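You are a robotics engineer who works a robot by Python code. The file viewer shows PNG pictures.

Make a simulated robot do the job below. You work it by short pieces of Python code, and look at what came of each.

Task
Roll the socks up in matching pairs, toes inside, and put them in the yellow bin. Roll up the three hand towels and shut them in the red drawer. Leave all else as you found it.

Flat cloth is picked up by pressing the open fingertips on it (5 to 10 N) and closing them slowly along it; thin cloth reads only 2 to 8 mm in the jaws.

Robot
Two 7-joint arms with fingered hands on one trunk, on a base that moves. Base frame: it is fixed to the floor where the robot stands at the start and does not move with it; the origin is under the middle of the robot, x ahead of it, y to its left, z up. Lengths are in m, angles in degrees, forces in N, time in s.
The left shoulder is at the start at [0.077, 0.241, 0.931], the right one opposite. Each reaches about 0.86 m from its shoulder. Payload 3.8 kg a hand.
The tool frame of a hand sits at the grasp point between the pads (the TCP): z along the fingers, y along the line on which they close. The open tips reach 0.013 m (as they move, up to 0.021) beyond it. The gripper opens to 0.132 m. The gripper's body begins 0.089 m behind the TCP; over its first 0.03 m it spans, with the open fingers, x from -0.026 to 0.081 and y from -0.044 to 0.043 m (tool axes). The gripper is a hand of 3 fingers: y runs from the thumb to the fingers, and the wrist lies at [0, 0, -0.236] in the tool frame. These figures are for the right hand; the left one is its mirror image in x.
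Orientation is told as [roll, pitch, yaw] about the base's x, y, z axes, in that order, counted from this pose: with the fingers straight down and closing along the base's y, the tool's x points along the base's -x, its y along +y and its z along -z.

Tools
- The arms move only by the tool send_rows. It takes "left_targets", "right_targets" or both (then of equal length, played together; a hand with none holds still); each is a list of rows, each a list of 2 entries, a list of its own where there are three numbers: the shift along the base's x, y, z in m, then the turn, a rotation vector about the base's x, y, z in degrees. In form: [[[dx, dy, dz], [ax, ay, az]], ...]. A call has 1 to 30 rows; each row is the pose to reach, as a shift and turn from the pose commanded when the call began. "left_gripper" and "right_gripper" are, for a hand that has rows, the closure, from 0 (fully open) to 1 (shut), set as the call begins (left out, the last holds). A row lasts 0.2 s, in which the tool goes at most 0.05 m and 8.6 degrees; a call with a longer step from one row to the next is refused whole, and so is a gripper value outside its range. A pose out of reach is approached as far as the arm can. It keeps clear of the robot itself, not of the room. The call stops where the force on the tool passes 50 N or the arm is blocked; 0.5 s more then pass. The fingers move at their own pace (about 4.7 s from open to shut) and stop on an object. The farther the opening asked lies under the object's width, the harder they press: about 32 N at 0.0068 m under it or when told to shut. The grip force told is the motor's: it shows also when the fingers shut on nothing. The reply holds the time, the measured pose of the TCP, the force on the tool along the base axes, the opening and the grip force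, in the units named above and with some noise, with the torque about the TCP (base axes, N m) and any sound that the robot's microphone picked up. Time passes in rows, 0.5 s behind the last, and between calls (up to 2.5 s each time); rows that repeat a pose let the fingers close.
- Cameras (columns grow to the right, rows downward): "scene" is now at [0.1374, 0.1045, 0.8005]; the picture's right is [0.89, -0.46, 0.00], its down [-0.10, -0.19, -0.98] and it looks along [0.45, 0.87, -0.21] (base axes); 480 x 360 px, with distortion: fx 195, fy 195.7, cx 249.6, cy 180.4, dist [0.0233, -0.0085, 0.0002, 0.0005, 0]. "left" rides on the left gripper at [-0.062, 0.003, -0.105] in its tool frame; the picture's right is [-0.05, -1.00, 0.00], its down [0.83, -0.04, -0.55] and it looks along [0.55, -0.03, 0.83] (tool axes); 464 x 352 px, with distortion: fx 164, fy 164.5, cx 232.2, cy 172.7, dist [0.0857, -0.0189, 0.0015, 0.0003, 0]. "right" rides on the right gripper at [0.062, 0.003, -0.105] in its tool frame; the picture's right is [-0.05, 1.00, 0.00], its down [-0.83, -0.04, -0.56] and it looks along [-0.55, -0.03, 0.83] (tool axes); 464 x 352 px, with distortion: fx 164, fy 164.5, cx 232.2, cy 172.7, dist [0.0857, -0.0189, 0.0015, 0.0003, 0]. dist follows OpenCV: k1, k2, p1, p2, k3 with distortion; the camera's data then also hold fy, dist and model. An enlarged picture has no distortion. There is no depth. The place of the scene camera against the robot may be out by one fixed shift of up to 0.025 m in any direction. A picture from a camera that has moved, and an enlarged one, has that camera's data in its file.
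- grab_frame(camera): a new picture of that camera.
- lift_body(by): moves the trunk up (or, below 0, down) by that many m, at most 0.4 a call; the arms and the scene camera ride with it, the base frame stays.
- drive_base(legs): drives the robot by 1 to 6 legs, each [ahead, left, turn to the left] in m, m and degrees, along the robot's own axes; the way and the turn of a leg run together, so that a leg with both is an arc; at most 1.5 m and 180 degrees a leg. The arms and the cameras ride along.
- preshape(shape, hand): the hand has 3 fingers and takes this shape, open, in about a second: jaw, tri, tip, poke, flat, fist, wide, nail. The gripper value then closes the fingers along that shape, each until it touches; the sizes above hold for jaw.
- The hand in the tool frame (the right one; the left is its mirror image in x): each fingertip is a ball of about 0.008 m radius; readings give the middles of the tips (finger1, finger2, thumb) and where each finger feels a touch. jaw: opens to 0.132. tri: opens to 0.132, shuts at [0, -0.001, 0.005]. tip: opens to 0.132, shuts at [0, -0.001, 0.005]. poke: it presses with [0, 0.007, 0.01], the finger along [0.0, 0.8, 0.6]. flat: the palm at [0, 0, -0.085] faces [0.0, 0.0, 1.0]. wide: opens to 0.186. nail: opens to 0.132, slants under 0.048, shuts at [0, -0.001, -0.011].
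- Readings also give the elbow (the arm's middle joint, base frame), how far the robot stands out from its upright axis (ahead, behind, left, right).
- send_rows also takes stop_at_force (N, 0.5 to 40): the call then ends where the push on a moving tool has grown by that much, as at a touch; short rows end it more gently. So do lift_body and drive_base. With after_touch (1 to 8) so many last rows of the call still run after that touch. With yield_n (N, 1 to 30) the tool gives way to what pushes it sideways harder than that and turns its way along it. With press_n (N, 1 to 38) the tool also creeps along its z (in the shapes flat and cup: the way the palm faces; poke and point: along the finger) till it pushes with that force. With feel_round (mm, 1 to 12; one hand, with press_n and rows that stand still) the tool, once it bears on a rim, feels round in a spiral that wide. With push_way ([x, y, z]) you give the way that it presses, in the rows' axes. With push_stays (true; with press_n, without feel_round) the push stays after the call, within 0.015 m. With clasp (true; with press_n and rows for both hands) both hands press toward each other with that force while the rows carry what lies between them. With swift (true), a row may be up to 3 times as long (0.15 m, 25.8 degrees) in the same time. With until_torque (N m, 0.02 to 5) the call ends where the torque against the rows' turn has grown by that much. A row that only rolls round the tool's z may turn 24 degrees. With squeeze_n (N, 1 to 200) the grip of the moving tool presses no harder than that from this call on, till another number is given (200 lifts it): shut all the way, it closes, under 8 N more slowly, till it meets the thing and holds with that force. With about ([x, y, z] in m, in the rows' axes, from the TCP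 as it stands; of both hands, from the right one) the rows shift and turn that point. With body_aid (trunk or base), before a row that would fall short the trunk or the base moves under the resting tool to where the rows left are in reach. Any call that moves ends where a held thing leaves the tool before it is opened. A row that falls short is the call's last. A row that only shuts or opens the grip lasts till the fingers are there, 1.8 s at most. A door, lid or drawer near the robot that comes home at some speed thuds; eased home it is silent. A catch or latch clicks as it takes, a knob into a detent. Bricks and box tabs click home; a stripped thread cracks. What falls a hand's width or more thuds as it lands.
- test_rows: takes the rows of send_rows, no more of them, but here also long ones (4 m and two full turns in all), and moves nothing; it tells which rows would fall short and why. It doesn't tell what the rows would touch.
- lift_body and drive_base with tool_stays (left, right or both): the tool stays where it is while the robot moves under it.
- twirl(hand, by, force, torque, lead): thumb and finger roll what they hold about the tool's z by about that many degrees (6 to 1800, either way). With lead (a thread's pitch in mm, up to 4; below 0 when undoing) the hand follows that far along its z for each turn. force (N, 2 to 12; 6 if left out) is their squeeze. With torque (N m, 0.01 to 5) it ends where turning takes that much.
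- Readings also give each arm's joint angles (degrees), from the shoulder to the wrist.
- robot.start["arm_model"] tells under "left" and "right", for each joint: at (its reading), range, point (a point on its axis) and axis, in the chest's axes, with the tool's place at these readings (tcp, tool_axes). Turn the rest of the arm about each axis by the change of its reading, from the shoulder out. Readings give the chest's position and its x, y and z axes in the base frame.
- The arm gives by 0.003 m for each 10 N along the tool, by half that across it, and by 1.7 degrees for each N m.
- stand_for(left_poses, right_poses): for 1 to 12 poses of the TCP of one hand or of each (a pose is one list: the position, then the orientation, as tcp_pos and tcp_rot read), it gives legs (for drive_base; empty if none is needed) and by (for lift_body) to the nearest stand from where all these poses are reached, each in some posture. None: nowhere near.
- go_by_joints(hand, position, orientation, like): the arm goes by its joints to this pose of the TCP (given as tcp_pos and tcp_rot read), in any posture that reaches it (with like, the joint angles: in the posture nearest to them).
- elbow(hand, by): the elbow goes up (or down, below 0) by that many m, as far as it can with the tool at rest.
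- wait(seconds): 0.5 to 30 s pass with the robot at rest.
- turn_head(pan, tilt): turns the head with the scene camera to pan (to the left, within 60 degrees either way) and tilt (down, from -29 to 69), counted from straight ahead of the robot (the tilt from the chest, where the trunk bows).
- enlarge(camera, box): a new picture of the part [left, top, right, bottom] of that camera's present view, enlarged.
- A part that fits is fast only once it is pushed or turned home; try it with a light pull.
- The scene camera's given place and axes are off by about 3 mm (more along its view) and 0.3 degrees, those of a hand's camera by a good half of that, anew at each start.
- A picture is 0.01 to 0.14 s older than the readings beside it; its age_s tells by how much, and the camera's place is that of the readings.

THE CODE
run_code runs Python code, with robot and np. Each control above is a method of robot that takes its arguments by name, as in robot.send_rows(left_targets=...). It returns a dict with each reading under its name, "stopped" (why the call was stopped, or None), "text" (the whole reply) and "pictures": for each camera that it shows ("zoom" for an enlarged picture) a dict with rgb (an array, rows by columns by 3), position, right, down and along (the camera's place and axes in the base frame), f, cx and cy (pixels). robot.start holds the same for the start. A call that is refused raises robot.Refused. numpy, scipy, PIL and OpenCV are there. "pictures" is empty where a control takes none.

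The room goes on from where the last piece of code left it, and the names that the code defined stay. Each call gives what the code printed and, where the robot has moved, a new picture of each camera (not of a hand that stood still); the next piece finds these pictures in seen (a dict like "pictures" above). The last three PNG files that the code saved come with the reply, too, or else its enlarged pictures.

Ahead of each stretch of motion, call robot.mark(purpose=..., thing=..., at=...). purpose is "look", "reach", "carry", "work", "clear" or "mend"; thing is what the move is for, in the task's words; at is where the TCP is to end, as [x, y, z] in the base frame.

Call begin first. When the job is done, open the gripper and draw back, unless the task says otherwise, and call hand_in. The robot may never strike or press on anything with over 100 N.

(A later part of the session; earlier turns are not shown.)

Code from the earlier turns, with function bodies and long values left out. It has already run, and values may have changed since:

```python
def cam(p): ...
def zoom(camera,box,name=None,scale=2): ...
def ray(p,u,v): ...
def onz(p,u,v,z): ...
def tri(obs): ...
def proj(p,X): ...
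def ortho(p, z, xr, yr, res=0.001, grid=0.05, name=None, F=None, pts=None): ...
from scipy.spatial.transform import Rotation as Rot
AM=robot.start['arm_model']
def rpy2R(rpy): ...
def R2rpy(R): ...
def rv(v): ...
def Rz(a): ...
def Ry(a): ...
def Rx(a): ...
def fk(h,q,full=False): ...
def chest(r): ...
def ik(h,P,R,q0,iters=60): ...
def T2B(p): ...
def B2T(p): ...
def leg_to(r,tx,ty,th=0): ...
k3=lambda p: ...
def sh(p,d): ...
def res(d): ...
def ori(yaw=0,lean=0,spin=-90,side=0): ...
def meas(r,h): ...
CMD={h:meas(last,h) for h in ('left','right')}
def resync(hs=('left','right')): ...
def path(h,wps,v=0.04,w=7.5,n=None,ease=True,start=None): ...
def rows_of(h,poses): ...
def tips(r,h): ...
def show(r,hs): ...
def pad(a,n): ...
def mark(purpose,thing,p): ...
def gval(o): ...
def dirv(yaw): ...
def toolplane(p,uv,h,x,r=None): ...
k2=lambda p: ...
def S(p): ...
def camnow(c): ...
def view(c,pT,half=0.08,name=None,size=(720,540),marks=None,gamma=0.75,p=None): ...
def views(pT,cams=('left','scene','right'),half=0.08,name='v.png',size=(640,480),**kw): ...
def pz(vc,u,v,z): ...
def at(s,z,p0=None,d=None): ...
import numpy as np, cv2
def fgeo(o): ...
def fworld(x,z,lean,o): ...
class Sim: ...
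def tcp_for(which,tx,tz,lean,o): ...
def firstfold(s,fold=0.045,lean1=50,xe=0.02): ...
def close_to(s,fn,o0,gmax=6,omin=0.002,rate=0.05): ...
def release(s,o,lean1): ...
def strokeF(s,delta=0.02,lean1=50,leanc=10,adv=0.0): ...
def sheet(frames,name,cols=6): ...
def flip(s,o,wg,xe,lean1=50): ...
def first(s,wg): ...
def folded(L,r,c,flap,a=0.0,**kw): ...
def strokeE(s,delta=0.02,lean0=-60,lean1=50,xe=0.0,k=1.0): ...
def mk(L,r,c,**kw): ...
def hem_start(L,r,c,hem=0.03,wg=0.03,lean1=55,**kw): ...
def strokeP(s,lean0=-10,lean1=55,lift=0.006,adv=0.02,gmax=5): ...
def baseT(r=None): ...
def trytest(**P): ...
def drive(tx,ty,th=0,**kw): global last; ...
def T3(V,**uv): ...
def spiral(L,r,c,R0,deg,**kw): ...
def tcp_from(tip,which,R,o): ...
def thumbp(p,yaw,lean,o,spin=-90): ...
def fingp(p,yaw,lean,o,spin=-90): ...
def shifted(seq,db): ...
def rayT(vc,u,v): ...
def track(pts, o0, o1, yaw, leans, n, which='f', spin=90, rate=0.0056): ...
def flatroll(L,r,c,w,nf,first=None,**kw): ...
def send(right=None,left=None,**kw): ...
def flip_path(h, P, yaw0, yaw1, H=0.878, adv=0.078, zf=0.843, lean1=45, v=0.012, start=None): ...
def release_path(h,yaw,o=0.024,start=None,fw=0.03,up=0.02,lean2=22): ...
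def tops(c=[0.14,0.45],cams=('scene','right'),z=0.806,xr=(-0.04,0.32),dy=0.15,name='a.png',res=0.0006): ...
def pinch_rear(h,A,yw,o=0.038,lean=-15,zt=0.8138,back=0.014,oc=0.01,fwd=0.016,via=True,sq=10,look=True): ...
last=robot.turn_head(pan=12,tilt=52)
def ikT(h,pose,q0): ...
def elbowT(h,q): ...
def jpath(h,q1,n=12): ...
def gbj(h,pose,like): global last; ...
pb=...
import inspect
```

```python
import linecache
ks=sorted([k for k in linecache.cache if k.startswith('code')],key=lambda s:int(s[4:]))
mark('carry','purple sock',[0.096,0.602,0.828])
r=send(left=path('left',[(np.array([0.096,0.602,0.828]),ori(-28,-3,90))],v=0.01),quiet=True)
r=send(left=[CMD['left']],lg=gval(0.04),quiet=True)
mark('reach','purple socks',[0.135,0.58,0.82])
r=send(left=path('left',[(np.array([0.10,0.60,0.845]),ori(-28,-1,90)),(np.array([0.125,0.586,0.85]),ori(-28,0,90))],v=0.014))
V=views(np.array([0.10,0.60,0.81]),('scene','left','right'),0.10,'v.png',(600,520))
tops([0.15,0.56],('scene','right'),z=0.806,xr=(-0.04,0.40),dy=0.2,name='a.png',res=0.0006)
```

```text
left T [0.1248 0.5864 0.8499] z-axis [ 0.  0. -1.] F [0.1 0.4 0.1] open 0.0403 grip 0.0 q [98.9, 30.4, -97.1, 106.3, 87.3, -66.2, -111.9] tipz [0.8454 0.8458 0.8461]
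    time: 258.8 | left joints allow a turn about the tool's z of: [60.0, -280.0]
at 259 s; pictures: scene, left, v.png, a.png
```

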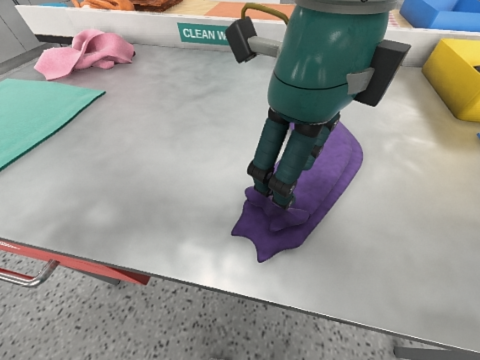

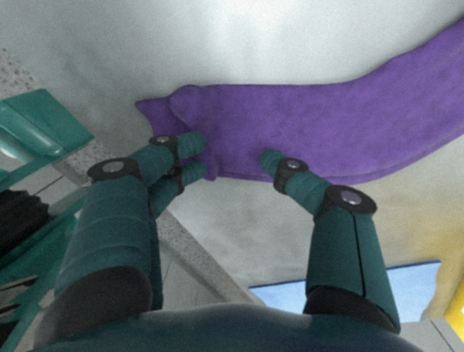

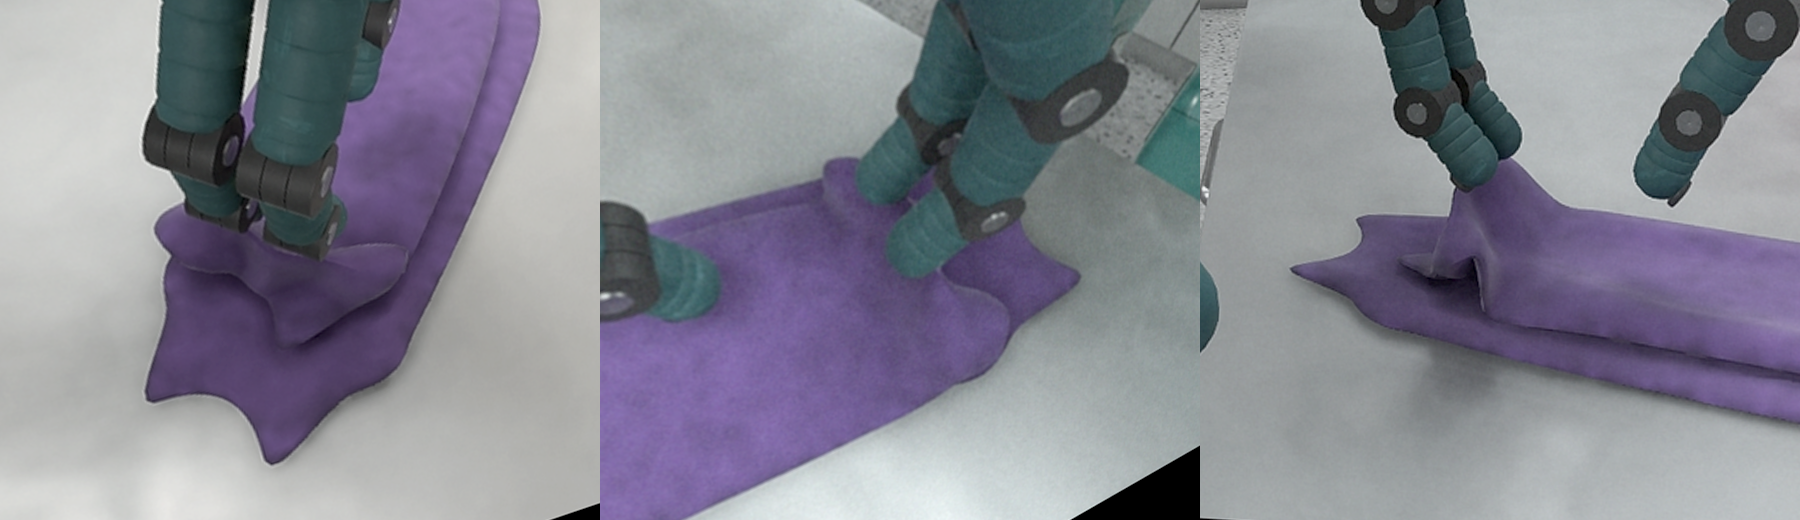

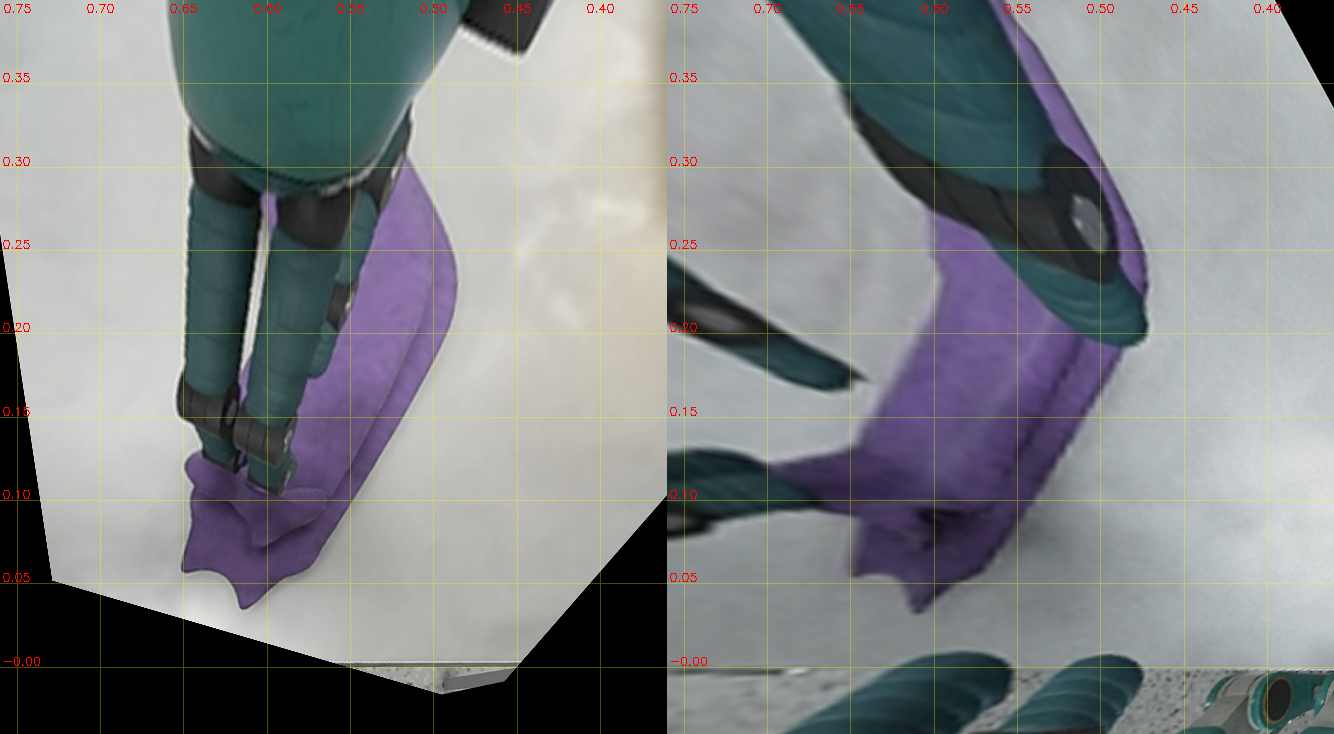

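```python
V=views(np.array([0.085,0.61,0.82]),('scene','left','right'),0.05,'v.png',(640,560))
print(tips(last,'left').round(4))
```

```text
[[0.1061 0.6097 0.8454]
 [0.0946 0.5895 0.8458]
 [0.1509 0.5732 0.8461]]
at 259 s; pictures: v.png
```

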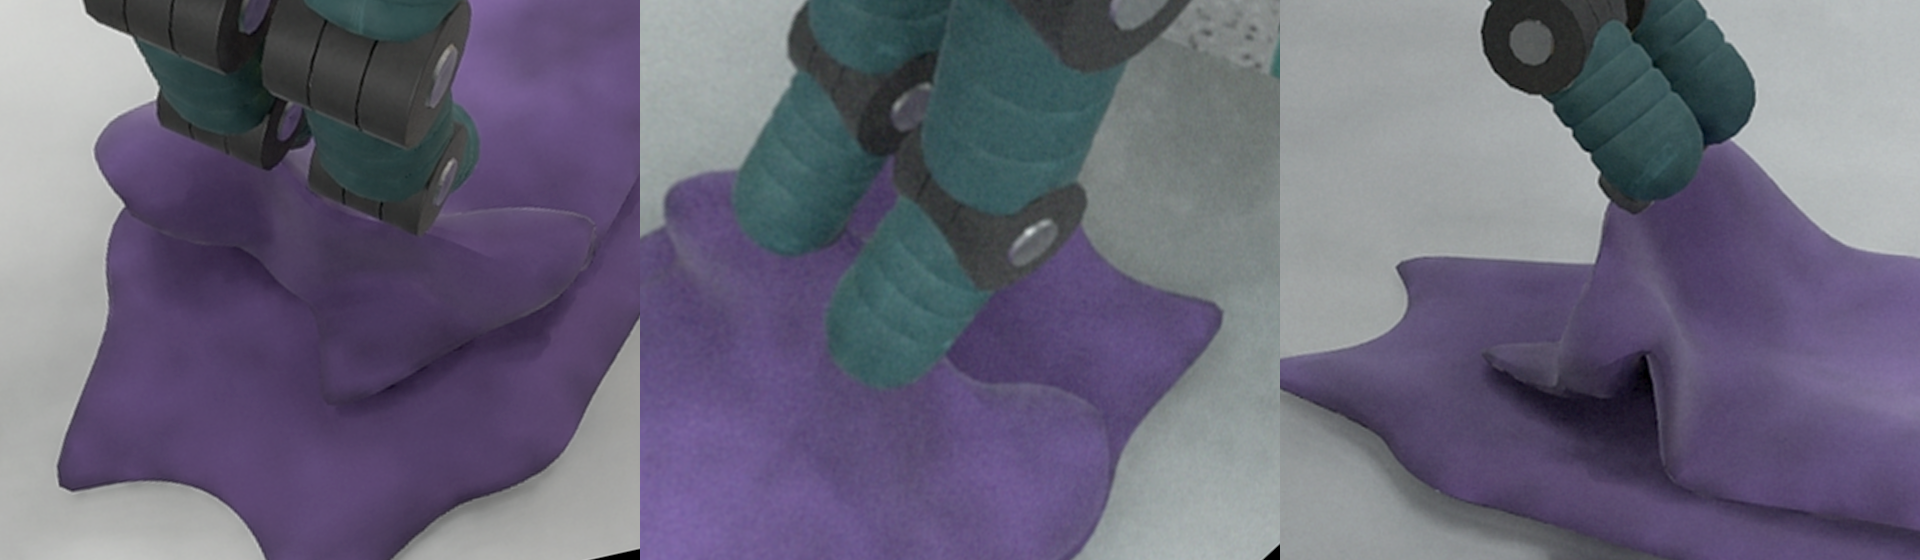

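```python
q=ikT('left',CMD['left'],np.array(last['left_joint angles']));print(q)
print(last['right_joint angles'])
```

```text
(array([  98.93561913,   30.42584924,  -97.0946218 ,  106.28497574,
         87.27064274,  -66.19806858, -112.05504253]), np.float64(1.924161586594076e-05))
[106.0, 94.8, -123.0, 138.7, 95.5, -31.2, -119.0]
at 259 s; pictures: none, as the robot has not moved
```

```python
def relpose(pose,base):
    # pose as it would be seen from the present stand, if the robot stood at base=(x,y,heading)
    b0,h0=baseT();Rz=Rot.from_euler('z',h0-base[2],degrees=True).as_matrix()
    return (Rz@(np.array(pose[0],float)-[base[0],base[1],0])+[b0[0],b0[1],0],Rz@pose[1])
def chain(h,poses,base,q0=None,v=0.03):
    q=np.array(q0 if q0 is not None else last[h+'_joint angles'],float);out=[];prev=None
    lo,hi=np.array(AM[h]['range']).T
    for ps in poses:
        seq=[ps] if prev is None else path(h,[ps],v=v,start=prev,ease=False)
        for s in seq: q,e=ikT(h,relpose(s,base),q)
        prev=ps;mg=np.minimum(q-lo,hi-q);out.append((round(e*1000,1),int(mg.argmin())+1,round(mg.min()),q.round()))
    return out
def sockposes(y0,yf,yl):
    P=[]
    P.append(fingp([0.0,y0,0.745],yf,-62,0.085,90));P.append(fingp([-0.024,y0,0.797],yf,-62,0.0,90))
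    P.append((np.array([0,y0-0.01,0.885]),ori(yf,0,90)));P.append((np.array([0,y0,0.84])+0.09*dirv(yf),ori(yf,47,90)))
    c=np.array([0.035,y0-0.02,0])
    for yw,l in ((yf,45),((yf+yl)/2,38),(yl,33),(yl,30)):
        P.append((c+[0,0,0.82],ori(yw,-18,90)));P.append((c+0.06*dirv(yw)+[0,0,0.843],ori(yw,l,90)));c=c+0.008*dirv(yw)
    return P
for h,by,hd,yf,yl in (('right',0.14,0,-28,26),('right',0.14,10,-28,26),('right',0.08,12,-28,26),('left',-0.10,0,-28,26),('left',-0.14,0,-15,38),('left',-0.16,0,-5,48),('left',-0.05,-10,-15,38)):
    o=chain(h,sockposes(0.63,yf,yl),(-0.39,0.63+by,hd))
    print(h,by,hd,yf,[x[:3] for x in o])
```

```text
right 0.14 0 -28 [(np.float64(0.3), 6, 3), (np.float64(0.3), 6, 3), (np.float64(0.4), 4, 28), (np.float64(0.5), 6, 6), (np.float64(0.4), 3, 22), (np.float64(0.7), 6, 6), (np.float64(0.1), 3, 19), (np.float64(7.8), 7, 4), (np.float64(0.1), 3, 17), (np.float64(11.8), 7, 3), (np.float64(0.2), 4, 29), (np.float64(9.3), 7, 3)]
right 0.14 10 -28 [(np.float64(0.1), 6, 3), (np.float64(0.2), 6, 3), (np.float64(0.1), 4, 19), (np.float64(0.3), 5, 15), (np.float64(0.5), 3, 10), (np.float64(0.2), 5, 12), (np.float64(0.1), 3, 9), (np.float64(0.4), 7, 14), (np.float64(0.4), 3, 9), (np.float64(0.4), 7, 3), (np.float64(0.1), 3, 14), (np.float64(0.4), 7, 3)]
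right 0.08 12 -28 [(np.float64(0.0), 6, 3), (np.float64(0.1), 6, 3), (np.float64(0.4), 4, 21), (np.float64(0.2), 5, 22), (np.float64(0.2), 4, 23), (np.float64(0.1), 5, 19), (np.float64(0.4), 4, 20), (np.float64(0.4), 6, 22), (np.float64(0.2), 3, 19), (np.float64(0.3), 7, 6), (np.float64(0.1), 3, 11), (np.float64(0.3), 7, 5)]
left -0.1 0 -28 [(np.float64(0.2), 4, 21), (np.float64(0.0), 4, 13), (np.float64(0.3), 4, 32), (np.float64(44.9), 6, 3), (np.float64(0.2), 4, 29), (np.float64(45.8), 6, 3), (np.float64(0.2), 4, 32), (np.float64(21.6), 6, 6), (np.float64(148.0), 4, 3), (np.float64(12.1), 4, 3), (np.float64(144.9), 4, 3), (np.float64(14.7), 4, 3)]
left -0.14 0 -15 [(np.float64(0.1), 4, 19), (np.float64(0.0), 4, 12), (np.float64(0.3), 4, 29), (np.float64(34.1), 6, 3), (np.float64(0.2), 4, 26), (np.float64(33.8), 6, 3), (np.float64(0.2), 4, 30), (np.float64(6.9), 6, 7), (np.float64(151.7), 4, 3), (np.float64(30.4), 4, 3), (np.float64(149.2), 4, 3), (np.float64(33.0), 4, 3)]
left -0.16 0 -5 [(np.float64(0.0), 4, 19), (np.float64(0.1), 4, 12), (np.float64(0.3), 4, 28), (np.float64(37.8), 6, 3), (np.float64(0.1), 4, 25), (np.float64(28.8), 4, 3), (np.float64(175.1), 4, 3), (np.float64(3.1), 4, 3), (np.float64(149.4), 3, 3), (np.float64(45.1), 4, 3), (np.float64(147.5), 3, 3), (np.float64(47.5), 4, 3)]
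left -0.05 -10 -15 [(np.float64(0.2), 6, 17), (np.float64(0.1), 6, 8), (np.float64(0.2), 4, 28), (np.float64(23.9), 6, 3), (np.float64(194.7), 3, 3), (np.float64(25.4), 7, 4), (np.float64(171.9), 3, 3), (np.float64(9.6), 4, 3), (np.float64(145.5), 3, 3), (np.float64(54.5), 4, 3), (np.float64(144.2), 3, 3), (np.float64(56.9), 4, 3)]
at 259 s; pictures: none, as the robot has not moved
```

```python
mark('work','purple socks',[0.055,0.60,0.82])
r=send(left=path('left',[(np.array([0.141,0.579,0.843]),ori(-28,0,90)),(np.array([0.143,0.578,0.8235]),ori(-28,0,90))],v=0.012),quiet=True)
r=send(left=[CMD['left']]*2,press_n=4)
z=CMD['left'][0][2];print(CMD['left'][0])
V=views(np.array([0.10,0.60,0.81]),('scene','left','right'),0.08,'v.png',(600,520))
```

```text
left T [0.1434 0.5784 0.8205] z-axis [-0.  0. -1.] F [-0.1  0.3  0.5] open 0.0403 grip 0.0 q [96.5, 27.1, -98.9, 99.3, 86.5, -64.3, -115.7] tipz [0.8161 0.8164 0.8166]
    time: 260.9 | left joints allow a turn about the tool's z of: [50.0, -290.0]
[0.14336504 0.57836044 0.8205    ]
at 261 s; pictures: scene, left, v.png
```

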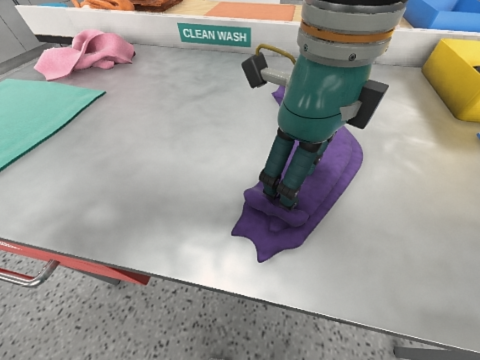

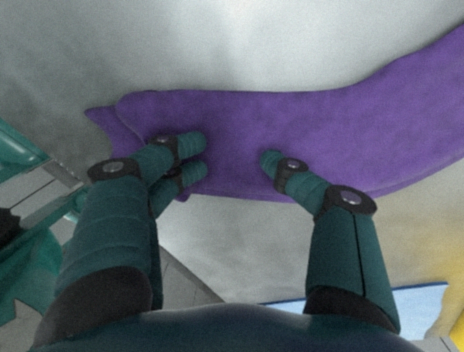

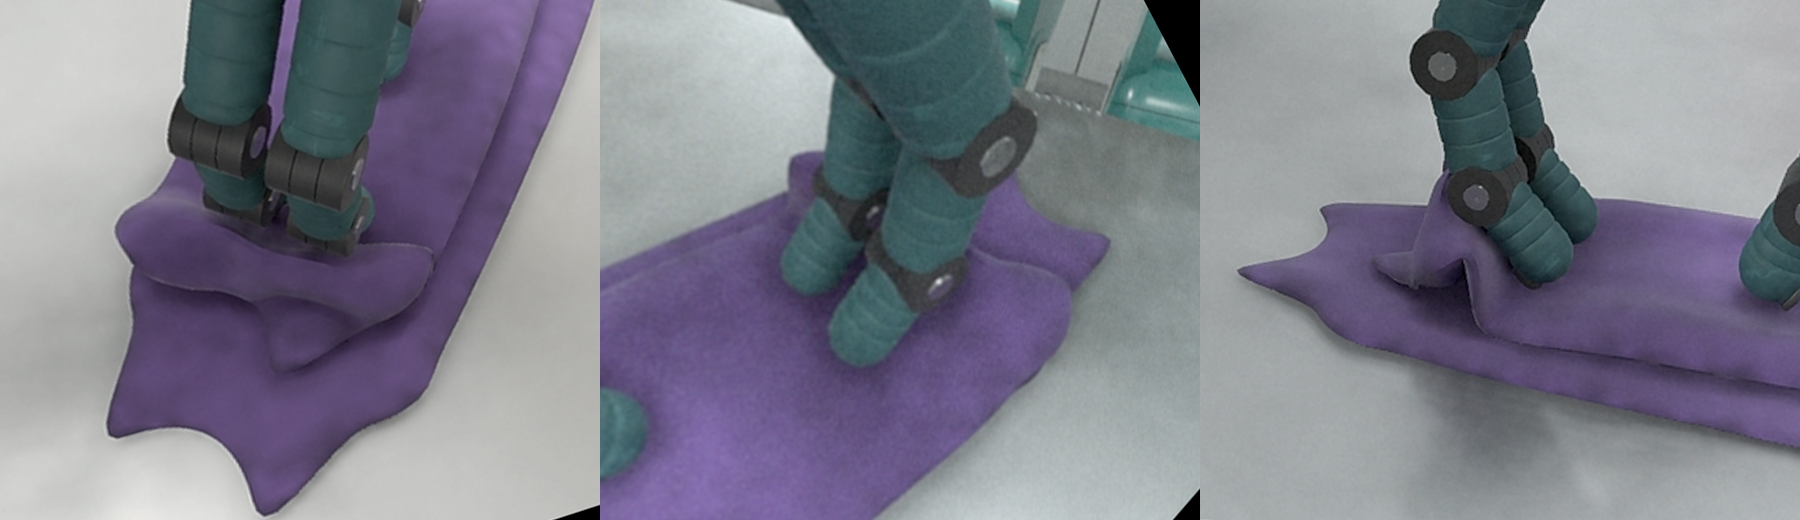

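```python
p=CMD['left'][0].copy()
pa=[CMD['left']]*3+path('left',[(np.array([0.056,0.598,p[2]]),ori(-25,0,90))],v=0.012)
r=send(left=pa,press_n=4)
V=views(np.array([0.01,0.62,0.80]),('scene','left','right'),0.08,'v.png',(600,520))
```

```text
left T [0.0561 0.5969 0.8171] z-axis [-0.  0. -1.] F [0.9 0.1 4.8] open 0.0382 grip 0.3 q [95.7, 28.7, -100.8, 117.3, 77.0, -65.0, -94.5] tipz [0.8126 0.813  0.8115]
    time: 264.1 | left joints allow a turn about the tool's z of: [80.0, -290.0]
at 265 s; pictures: scene, left, v.png
```

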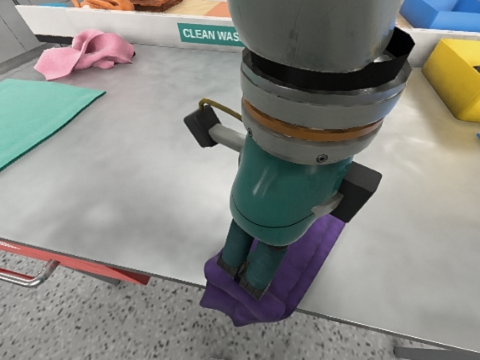

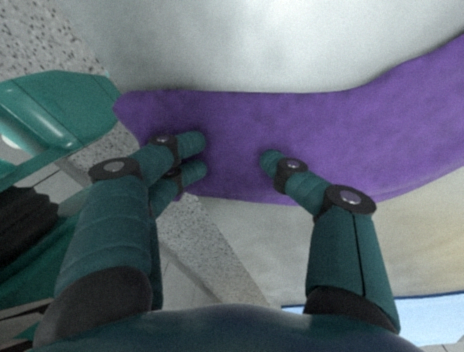

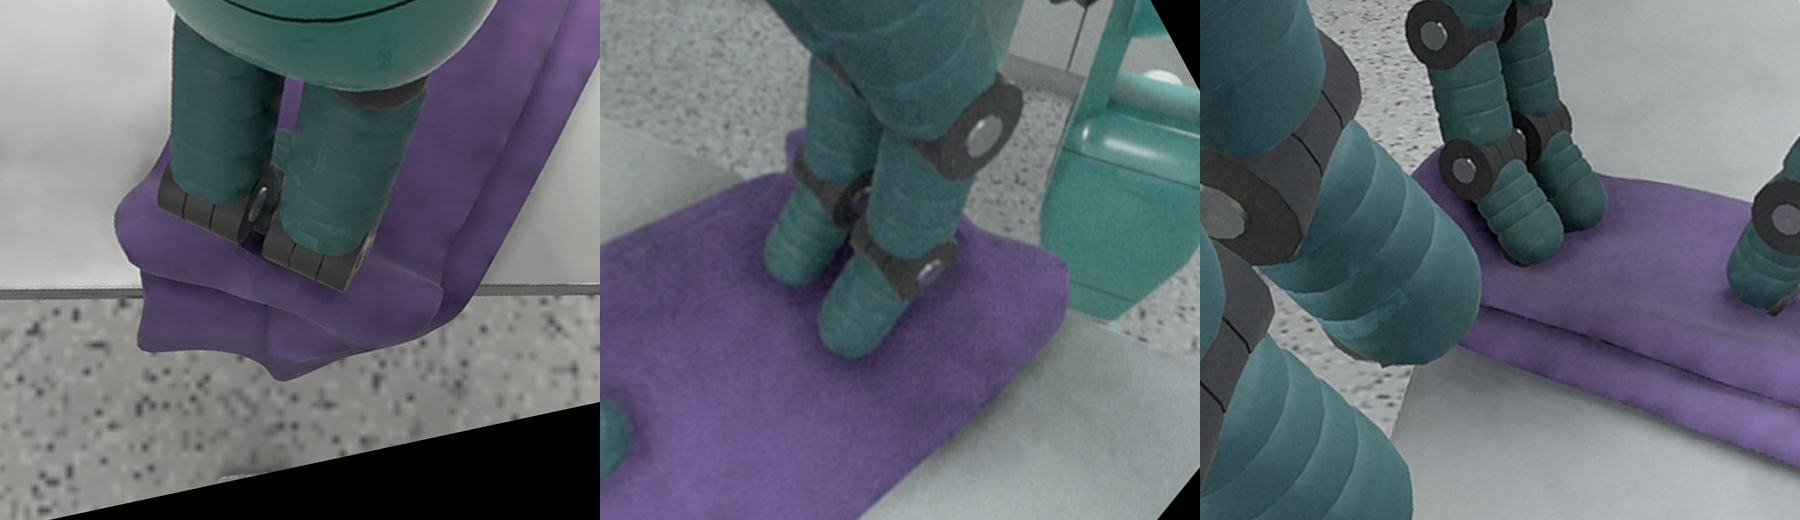

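```python
V=views(np.array([-0.01,0.63,0.795]),('scene','left'),0.055,'v.png',(800,700))
```

```text
at 265 s; pictures: v.png
```

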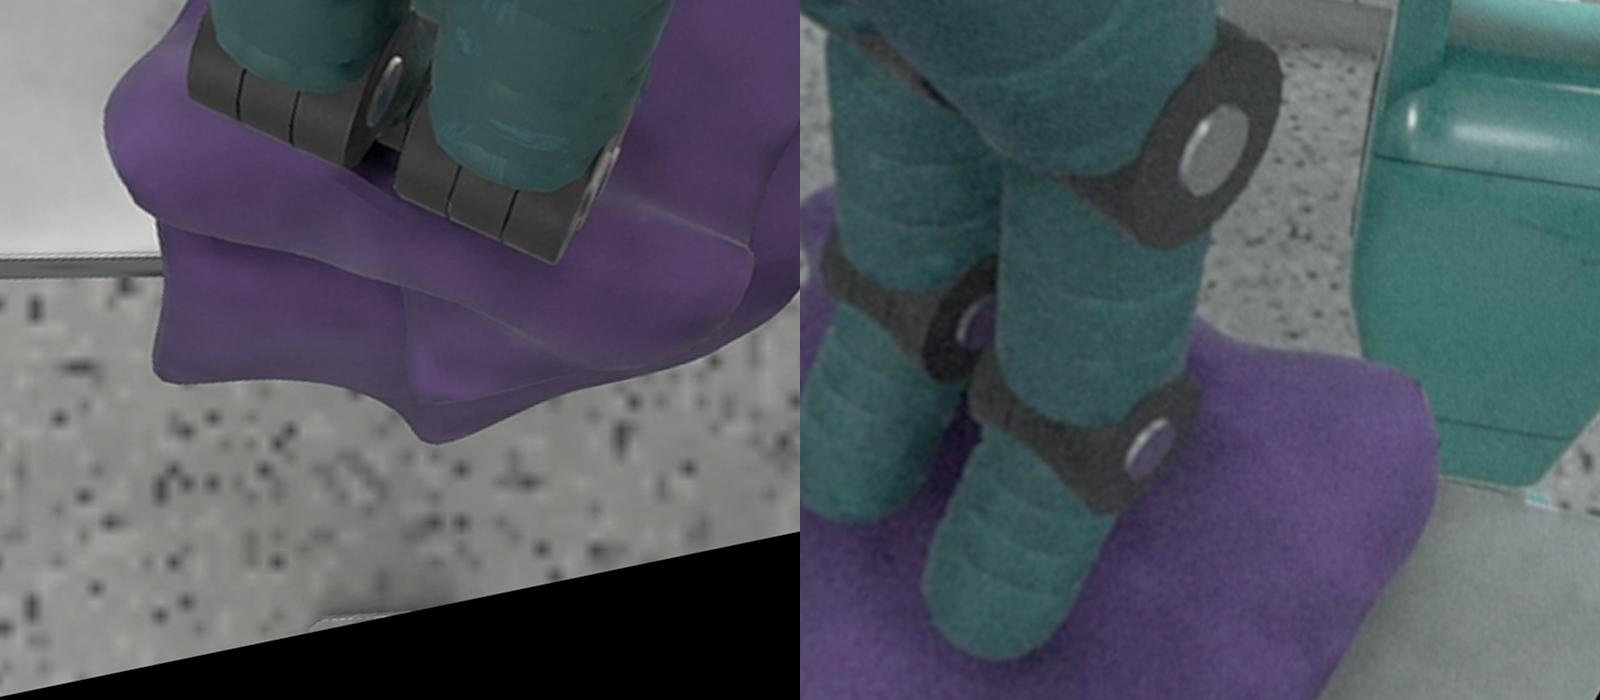

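```python
p=CMD['left'][0].copy()
r=send(left=path('left',[(np.array([0.0445,0.598,p[2]]),ori(-25,0,90))],v=0.006,ease=False),press_n=4,quiet=True)
V=views(np.array([-0.01,0.63,0.795]),('scene','left'),0.065,'v.png',(700,600))
p=CMD['left'][0].copy()
pa=path('left',[(p+[0.004,0,0.035],ori(-25,0,90)),(np.array([0.13,0.665,0.895]),ori(-18,0,90,-16)),(np.array([0.243,0.755,0.90]),ori(-12,0,90,-35))],v=0.035)
print(trytest(left=pa))
mark('clear','purple socks',pa[-1][0])
r=send(left=pa[:3],quiet=True) if False else None
r=send(left=pa,lg=gval(0.04))
V=views(np.array([0.0,0.62,0.795]),('scene','left','right'),0.08,'a.png',(600,520))
tops([0.15,0.58],('scene',),z=0.806,xr=(-0.07,0.45),dy=0.2,name='b.png',res=0.0006)
```

```text
OK
left T [0.243  0.7554 0.8988] z-axis [-0.12 -0.56 -0.82] F [0.  0.4 0.1] open 0.0391 grip 0.1 q [77.7, 64.4, -79.9, 89.0, 124.7, -60.0, -165.4] tipz [0.8883 0.9001 0.8953]
    time: 269.1 | left joints allow a turn about the tool's z of: [10.0, -360.0]
at 269 s; pictures: scene, left, v.png, a.png, b.png
```

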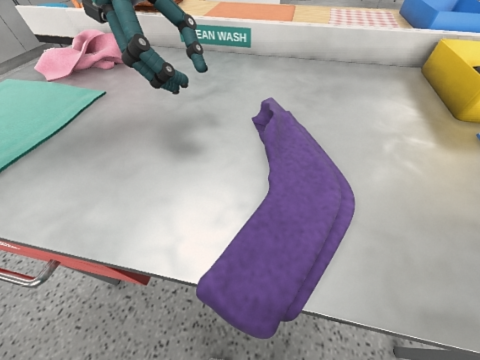

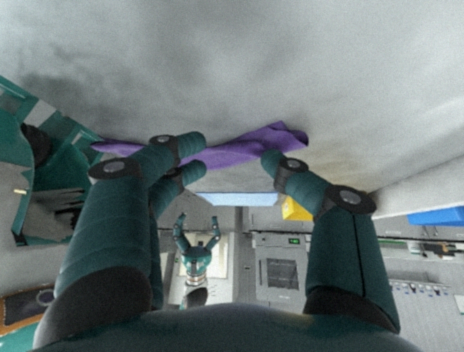

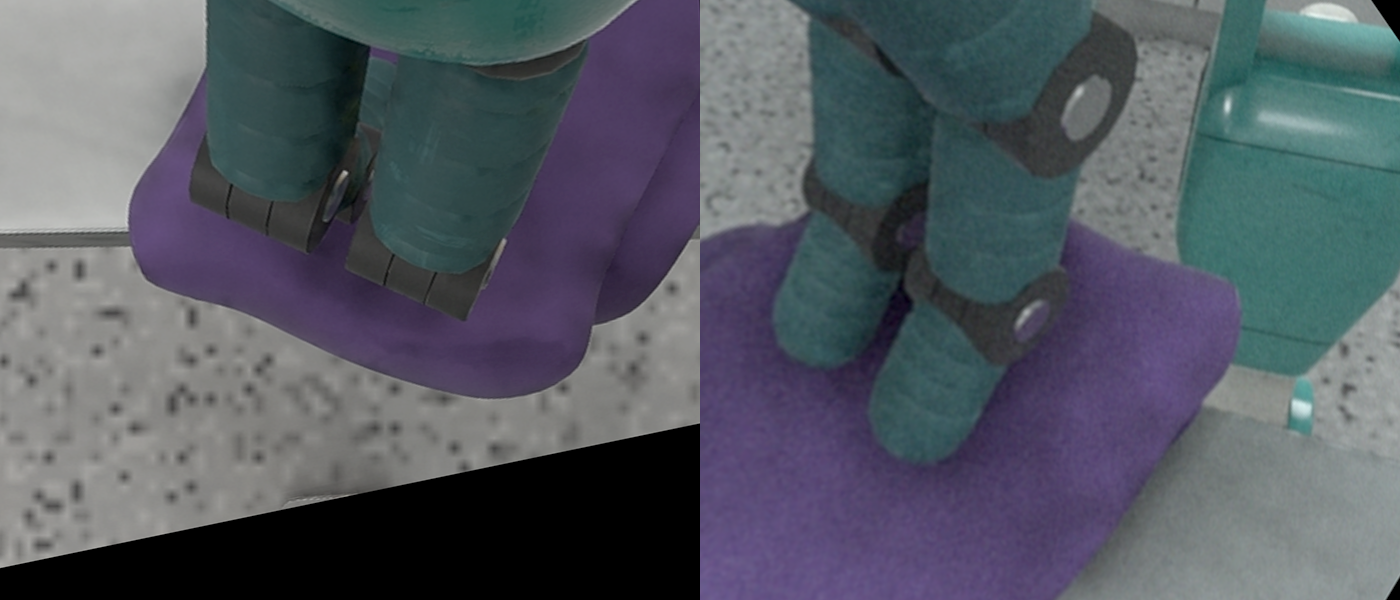

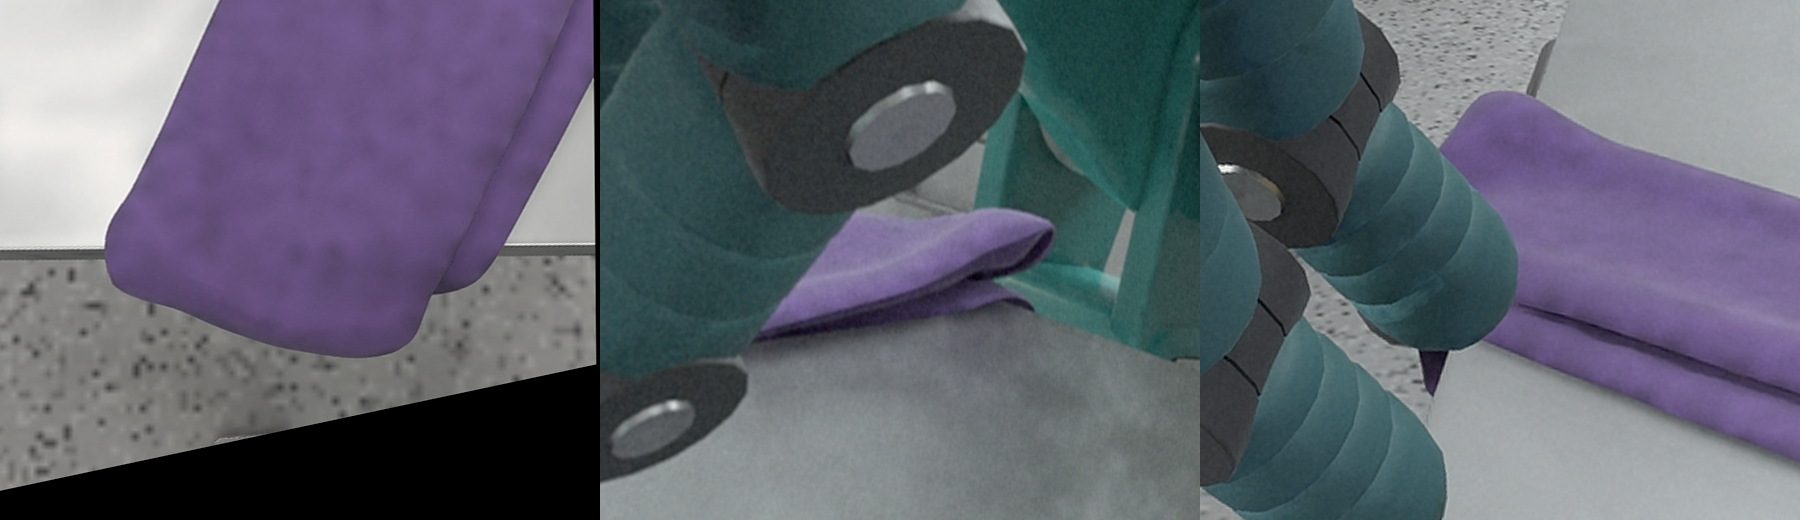

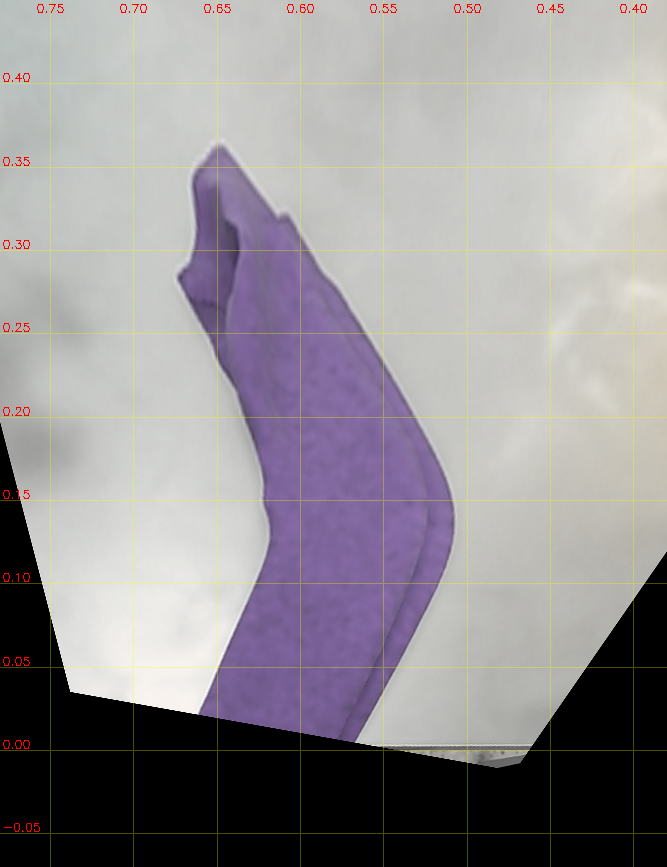

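```python
V=views(np.array([0.28,0.635,0.812]),('scene','left','right'),0.07,'v.png',(640,560))
```

```text
at 269 s; pictures: v.png
```

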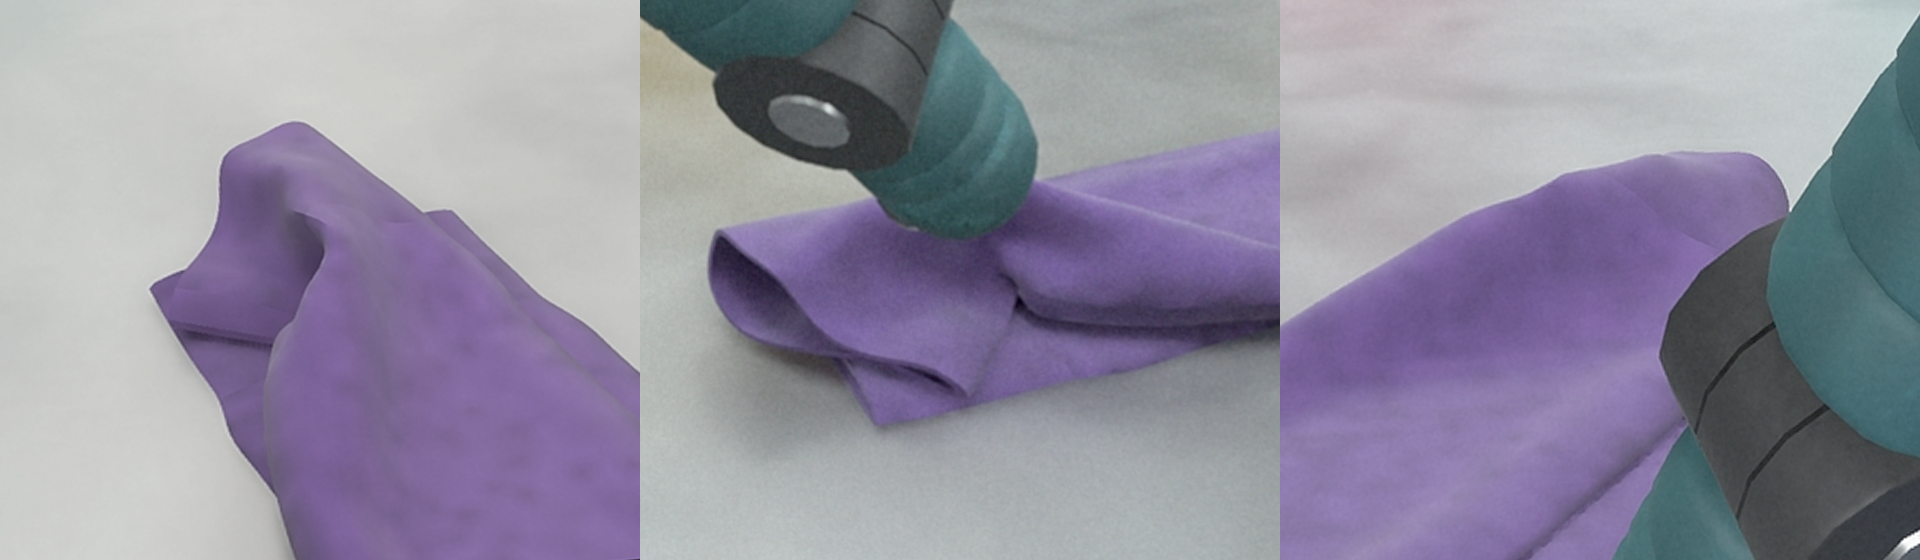

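```python
mark('reach','purple socks',[-0.02,0.63,0.805])
drive(-0.39,0.71,12)
last=robot.turn_head(pan=-10,tilt=48)
print(CMD['left'][0].round(3),CMD['right'][0].round(3))
V=views(np.array([-0.01,0.625,0.785]),('scene','left','right'),0.08,'v.png',(640,560))
```

```text
base [-0.392  0.71   0.   ] 12.0 None
[0.037 0.965 0.899] [-0.053  0.561  0.911]
at 272 s; pictures: scene, right, left, v.png
```

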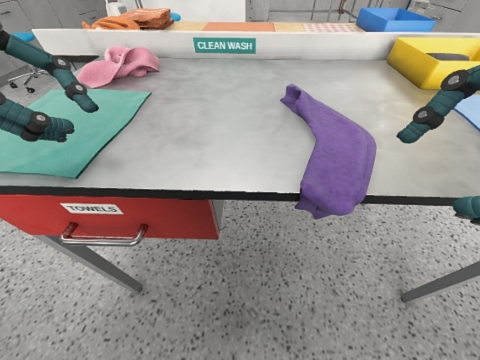

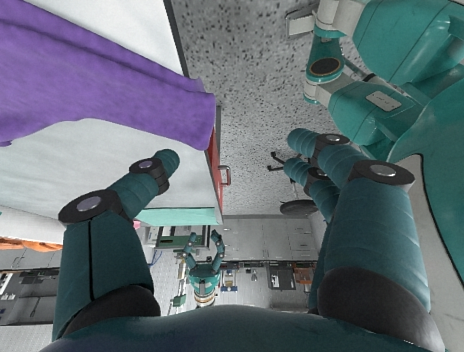

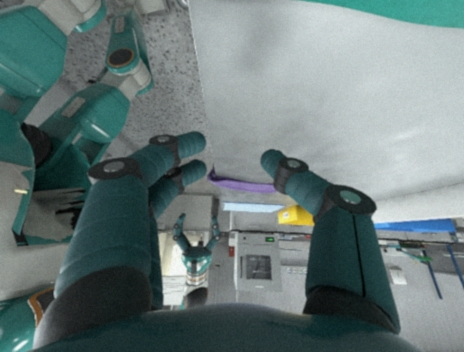

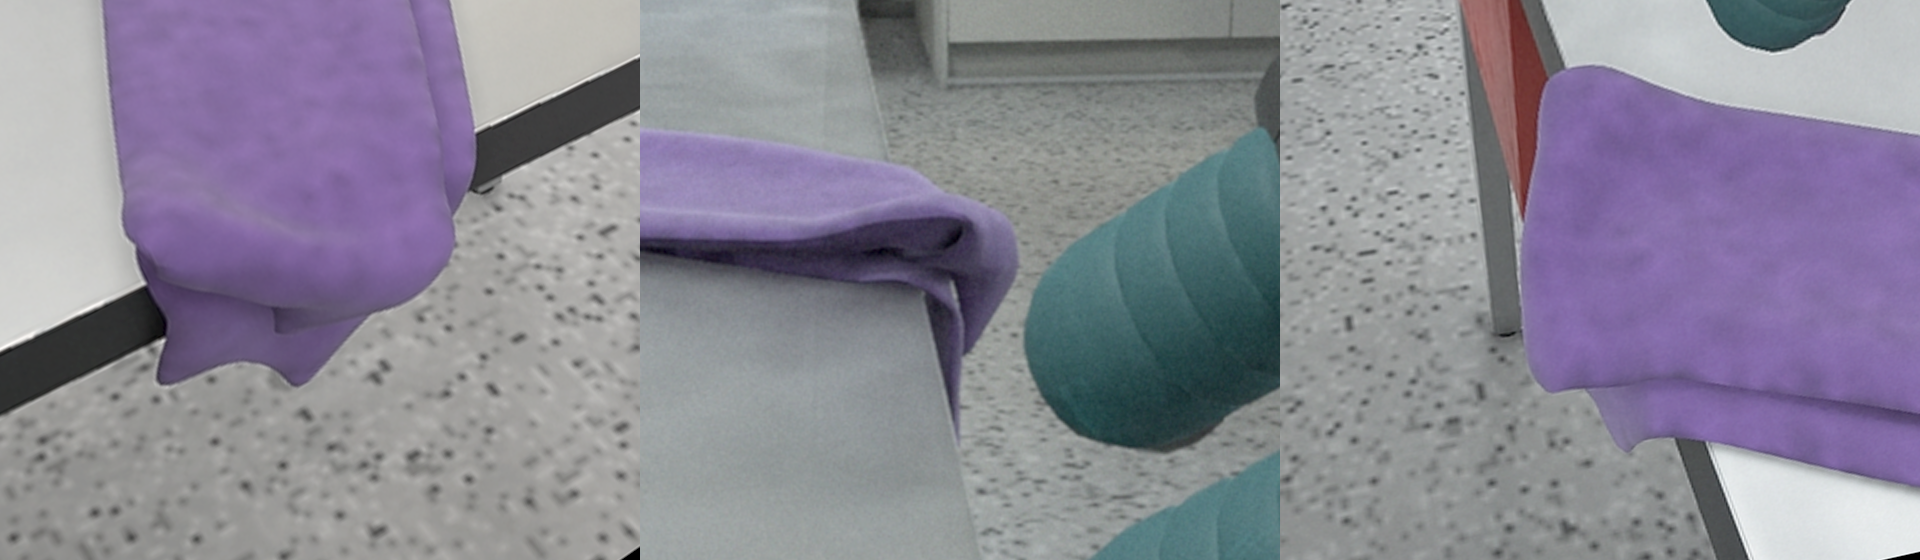

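```python
def px(vc,u,v,x):
    a=pz(vc,u,v,0.8);b=pz(vc,u,v,0.7);a=np.array(a);b=np.array(b)
    if len(a)==2: a=np.r_[a,0.8];b=np.r_[b,0.7]
    return a+(b-a)*(x-a[0])/(b[0]-a[0])
for uv in ((162,382),(297,385),(275,332),(365,317)):
    print(uv,px(V['scene'],*uv,-0.008).round(3),px(V['scene'],*uv,-0.015).round(3))
VD=views(np.array([-0.03,0.97,0.69]),('scene','right','left'),0.2,'a.png',(700,560))
```

```text
(162, 382) [-0.008  0.67   0.772] [-0.015  0.672  0.783]
(297, 385) [-0.008  0.631  0.742] [-0.015  0.635  0.754]
(275, 332) [-0.008  0.637  0.77 ] [-0.015  0.641  0.78 ]
(365, 317) [-0.008  0.609  0.757] [-0.015  0.614  0.768]
at 272 s; pictures: none, as the robot has not moved
```

```python
VD=views(np.array([-0.03,0.97,0.69]),('scene','right','left'),0.2,'d.png',(700,560));print(VD.keys())
```

```text
dict_keys(['scene', 'right', 'left'])
at 272 s; pictures: none, as the robot has not moved
```

```python
VD=views(np.array([-0.03,0.97,0.69]),('scene','right'),0.2,'d.png',(900,600));print(VD.keys())
```

```text
dict_keys(['scene', 'right'])
at 272 s; pictures: d.png
```

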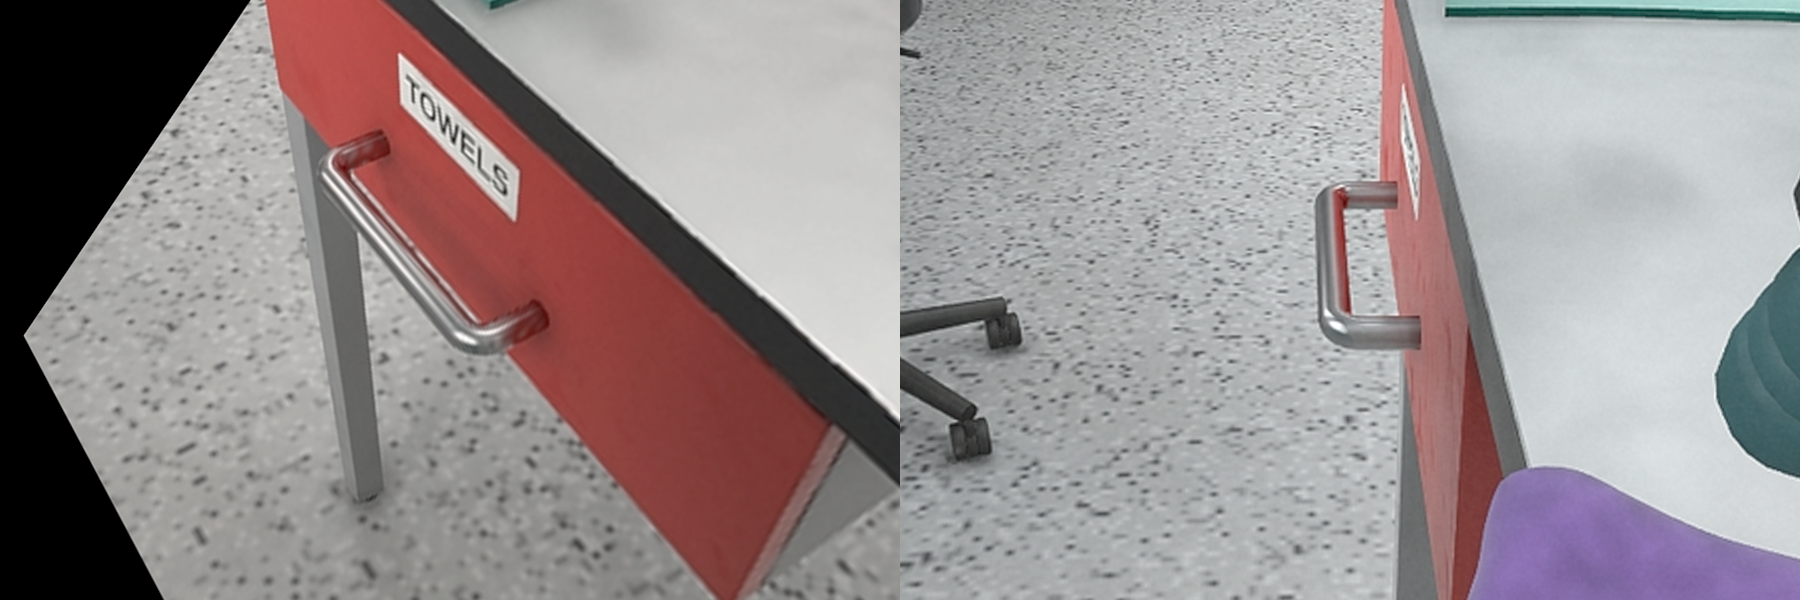

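```python
print('near root',T3(VD,scene=(540,315),right=(1420,333)))
print('far root',T3(VD,scene=(383,143),right=(1396,195)))
print('near bend',T3(VD,scene=(468,338),right=(1334,327)))
print('far bend',T3(VD,scene=(331,166),right=(1330,200)))
print('front top right',px(VD['scene'],832,422,-0.001),'bottom',px(VD['scene'],728,598,-0.001), 'far bottom',px(VD['scene'],282,92,-0.001))
yw=-28;y0=0.630
pa=path('right',[fingp([-0.085,y0+0.02,0.84],yw+6,-28,0.095,90),fingp([-0.075,y0+0.03,0.775],yw,-54,0.095,90),fingp([-0.05,y0+0.024,0.729],yw,-62,0.095,90),fingp([-0.018,y0+0.008,0.724],yw,-62,0.095,90),fingp([0.006,y0-0.002,0.731],yw,-62,0.095,90)],v=0.02)
pb=track([[0.006,y0-0.002,0.731],[0.005,y0-0.002,0.755],[-0.008,y0,0.764],[-0.0245,y0+0.002,0.772],[-0.026,y0+0.002,0.797]],0.095,0.028,yw,(-62,-62),13)
print(trytest(right=pa),trytest(right=pa+pb),len(pa))
for p,R in pa[-6:]+pb:
    print(p.round(3))
```

```text
near root (array([-0.0011,  0.9419,  0.6889]), [0.0002, 0.0002])
far root (array([-0.0023,  1.0752,  0.6922]), [0.0008, 0.0008])
near bend (array([-0.0368,  0.9465,  0.6909]), [0.0013, 0.0013])
far bend (array([-0.035 ,  1.0722,  0.6927]), [0.001, 0.001])
front top right [-0.001       0.80649591  0.77953615] bottom [-0.001       0.80928491  0.64654088] far bottom [-1.00000000e-03  1.21024946e+00  6.33622560e-01]
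right hand would fall short: row 4, 5, 6, 9, 10, 11, 12, 13, 14, 15, 16 (row 4: joint 4, 6 at its end (1 is at the shoulder); short by 0.012 m and 7.0 right hand would fall short: row 4, 5, 6, 9, 10, 11, 12, 13, 14, 15, 16 (row 4: joint 4, 6 at its end (1 is at the shoulder); short by 0.012 m and 7.0 17
[-0.044  0.646  0.8  ]
[-0.034  0.644  0.782]
[-0.02   0.639  0.777]
[-0.001  0.629  0.775]
[0.016 0.621 0.779]
[0.025 0.618 0.782]
[0.024 0.618 0.788]
[0.023 0.619 0.792]
[0.021 0.62  0.795]
[0.019 0.62  0.798]
[0.013 0.622 0.799]
[0.005 0.623 0.8  ]
[-0.002  0.625  0.8  ]
[-0.01   0.626  0.8  ]
[-0.016  0.627  0.801]
[-0.018  0.628  0.803]
[-0.019  0.629  0.806]
[-0.021  0.629  0.811]
[-0.021  0.629  0.819]
at 272 s; pictures: scene
```

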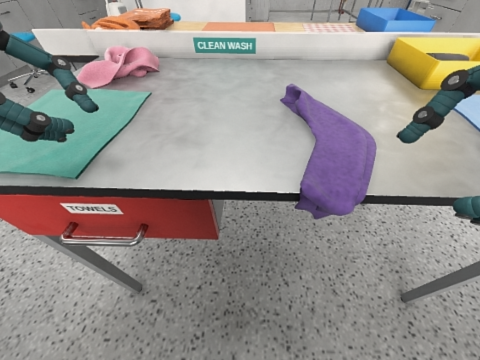

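```python
def egrip_paths(h,y0,yw,ln,o,zl=0.728,xg=-0.026,start=None,xin=0.006,o1=0.028):
    t=-np.tan(np.radians(yw))*0.85
    Y=lambda x:y0+t*(xg-x)*(0.6 if x<xg else 0.25)
    pa=path(h,[fingp([-0.062,Y(-0.062),0.815],yw,ln*0.55,o,90),fingp([-0.058,Y(-0.058),0.765],yw,ln+8,o,90),fingp([-0.04,Y(-0.04),zl+0.005],yw,ln+2,o,90),fingp([-0.015,Y(-0.015),zl],yw,ln,o,90),fingp([xin,Y(xin),zl+0.006],yw,ln,o,90)],v=0.02,start=start)
    pb=track([[xin,Y(xin),zl+0.006],[xin-0.001,Y(xin),0.755],[-0.008,Y(-0.008),0.764],[xg+0.0015,y0,0.772],[xg,y0,0.797]],o,o1,yw,(ln,ln),int((o-o1)/0.0056)+1)
    return pa,pb
for yw_,ln,o in ((-28,-56,0.10),(-28,-52,0.108),(-20,-56,0.10),(-20,-52,0.108),(-36,-56,0.10),(-28,-48,0.115)):
    pa,pb=egrip_paths('right',0.631,yw_,ln,o)
    print(yw_,ln,len(pa),len(pb),trytest(right=(pa+pb)[:30]))
```

```text
-28 -56 15 13 OK
-28 -52 15 15 OK
-20 -56 14 13 OK
-20 -52 14 15 OK
-36 -56 16 13 OK
-28 -48 14 16 OK
at 272 s; pictures: scene
```

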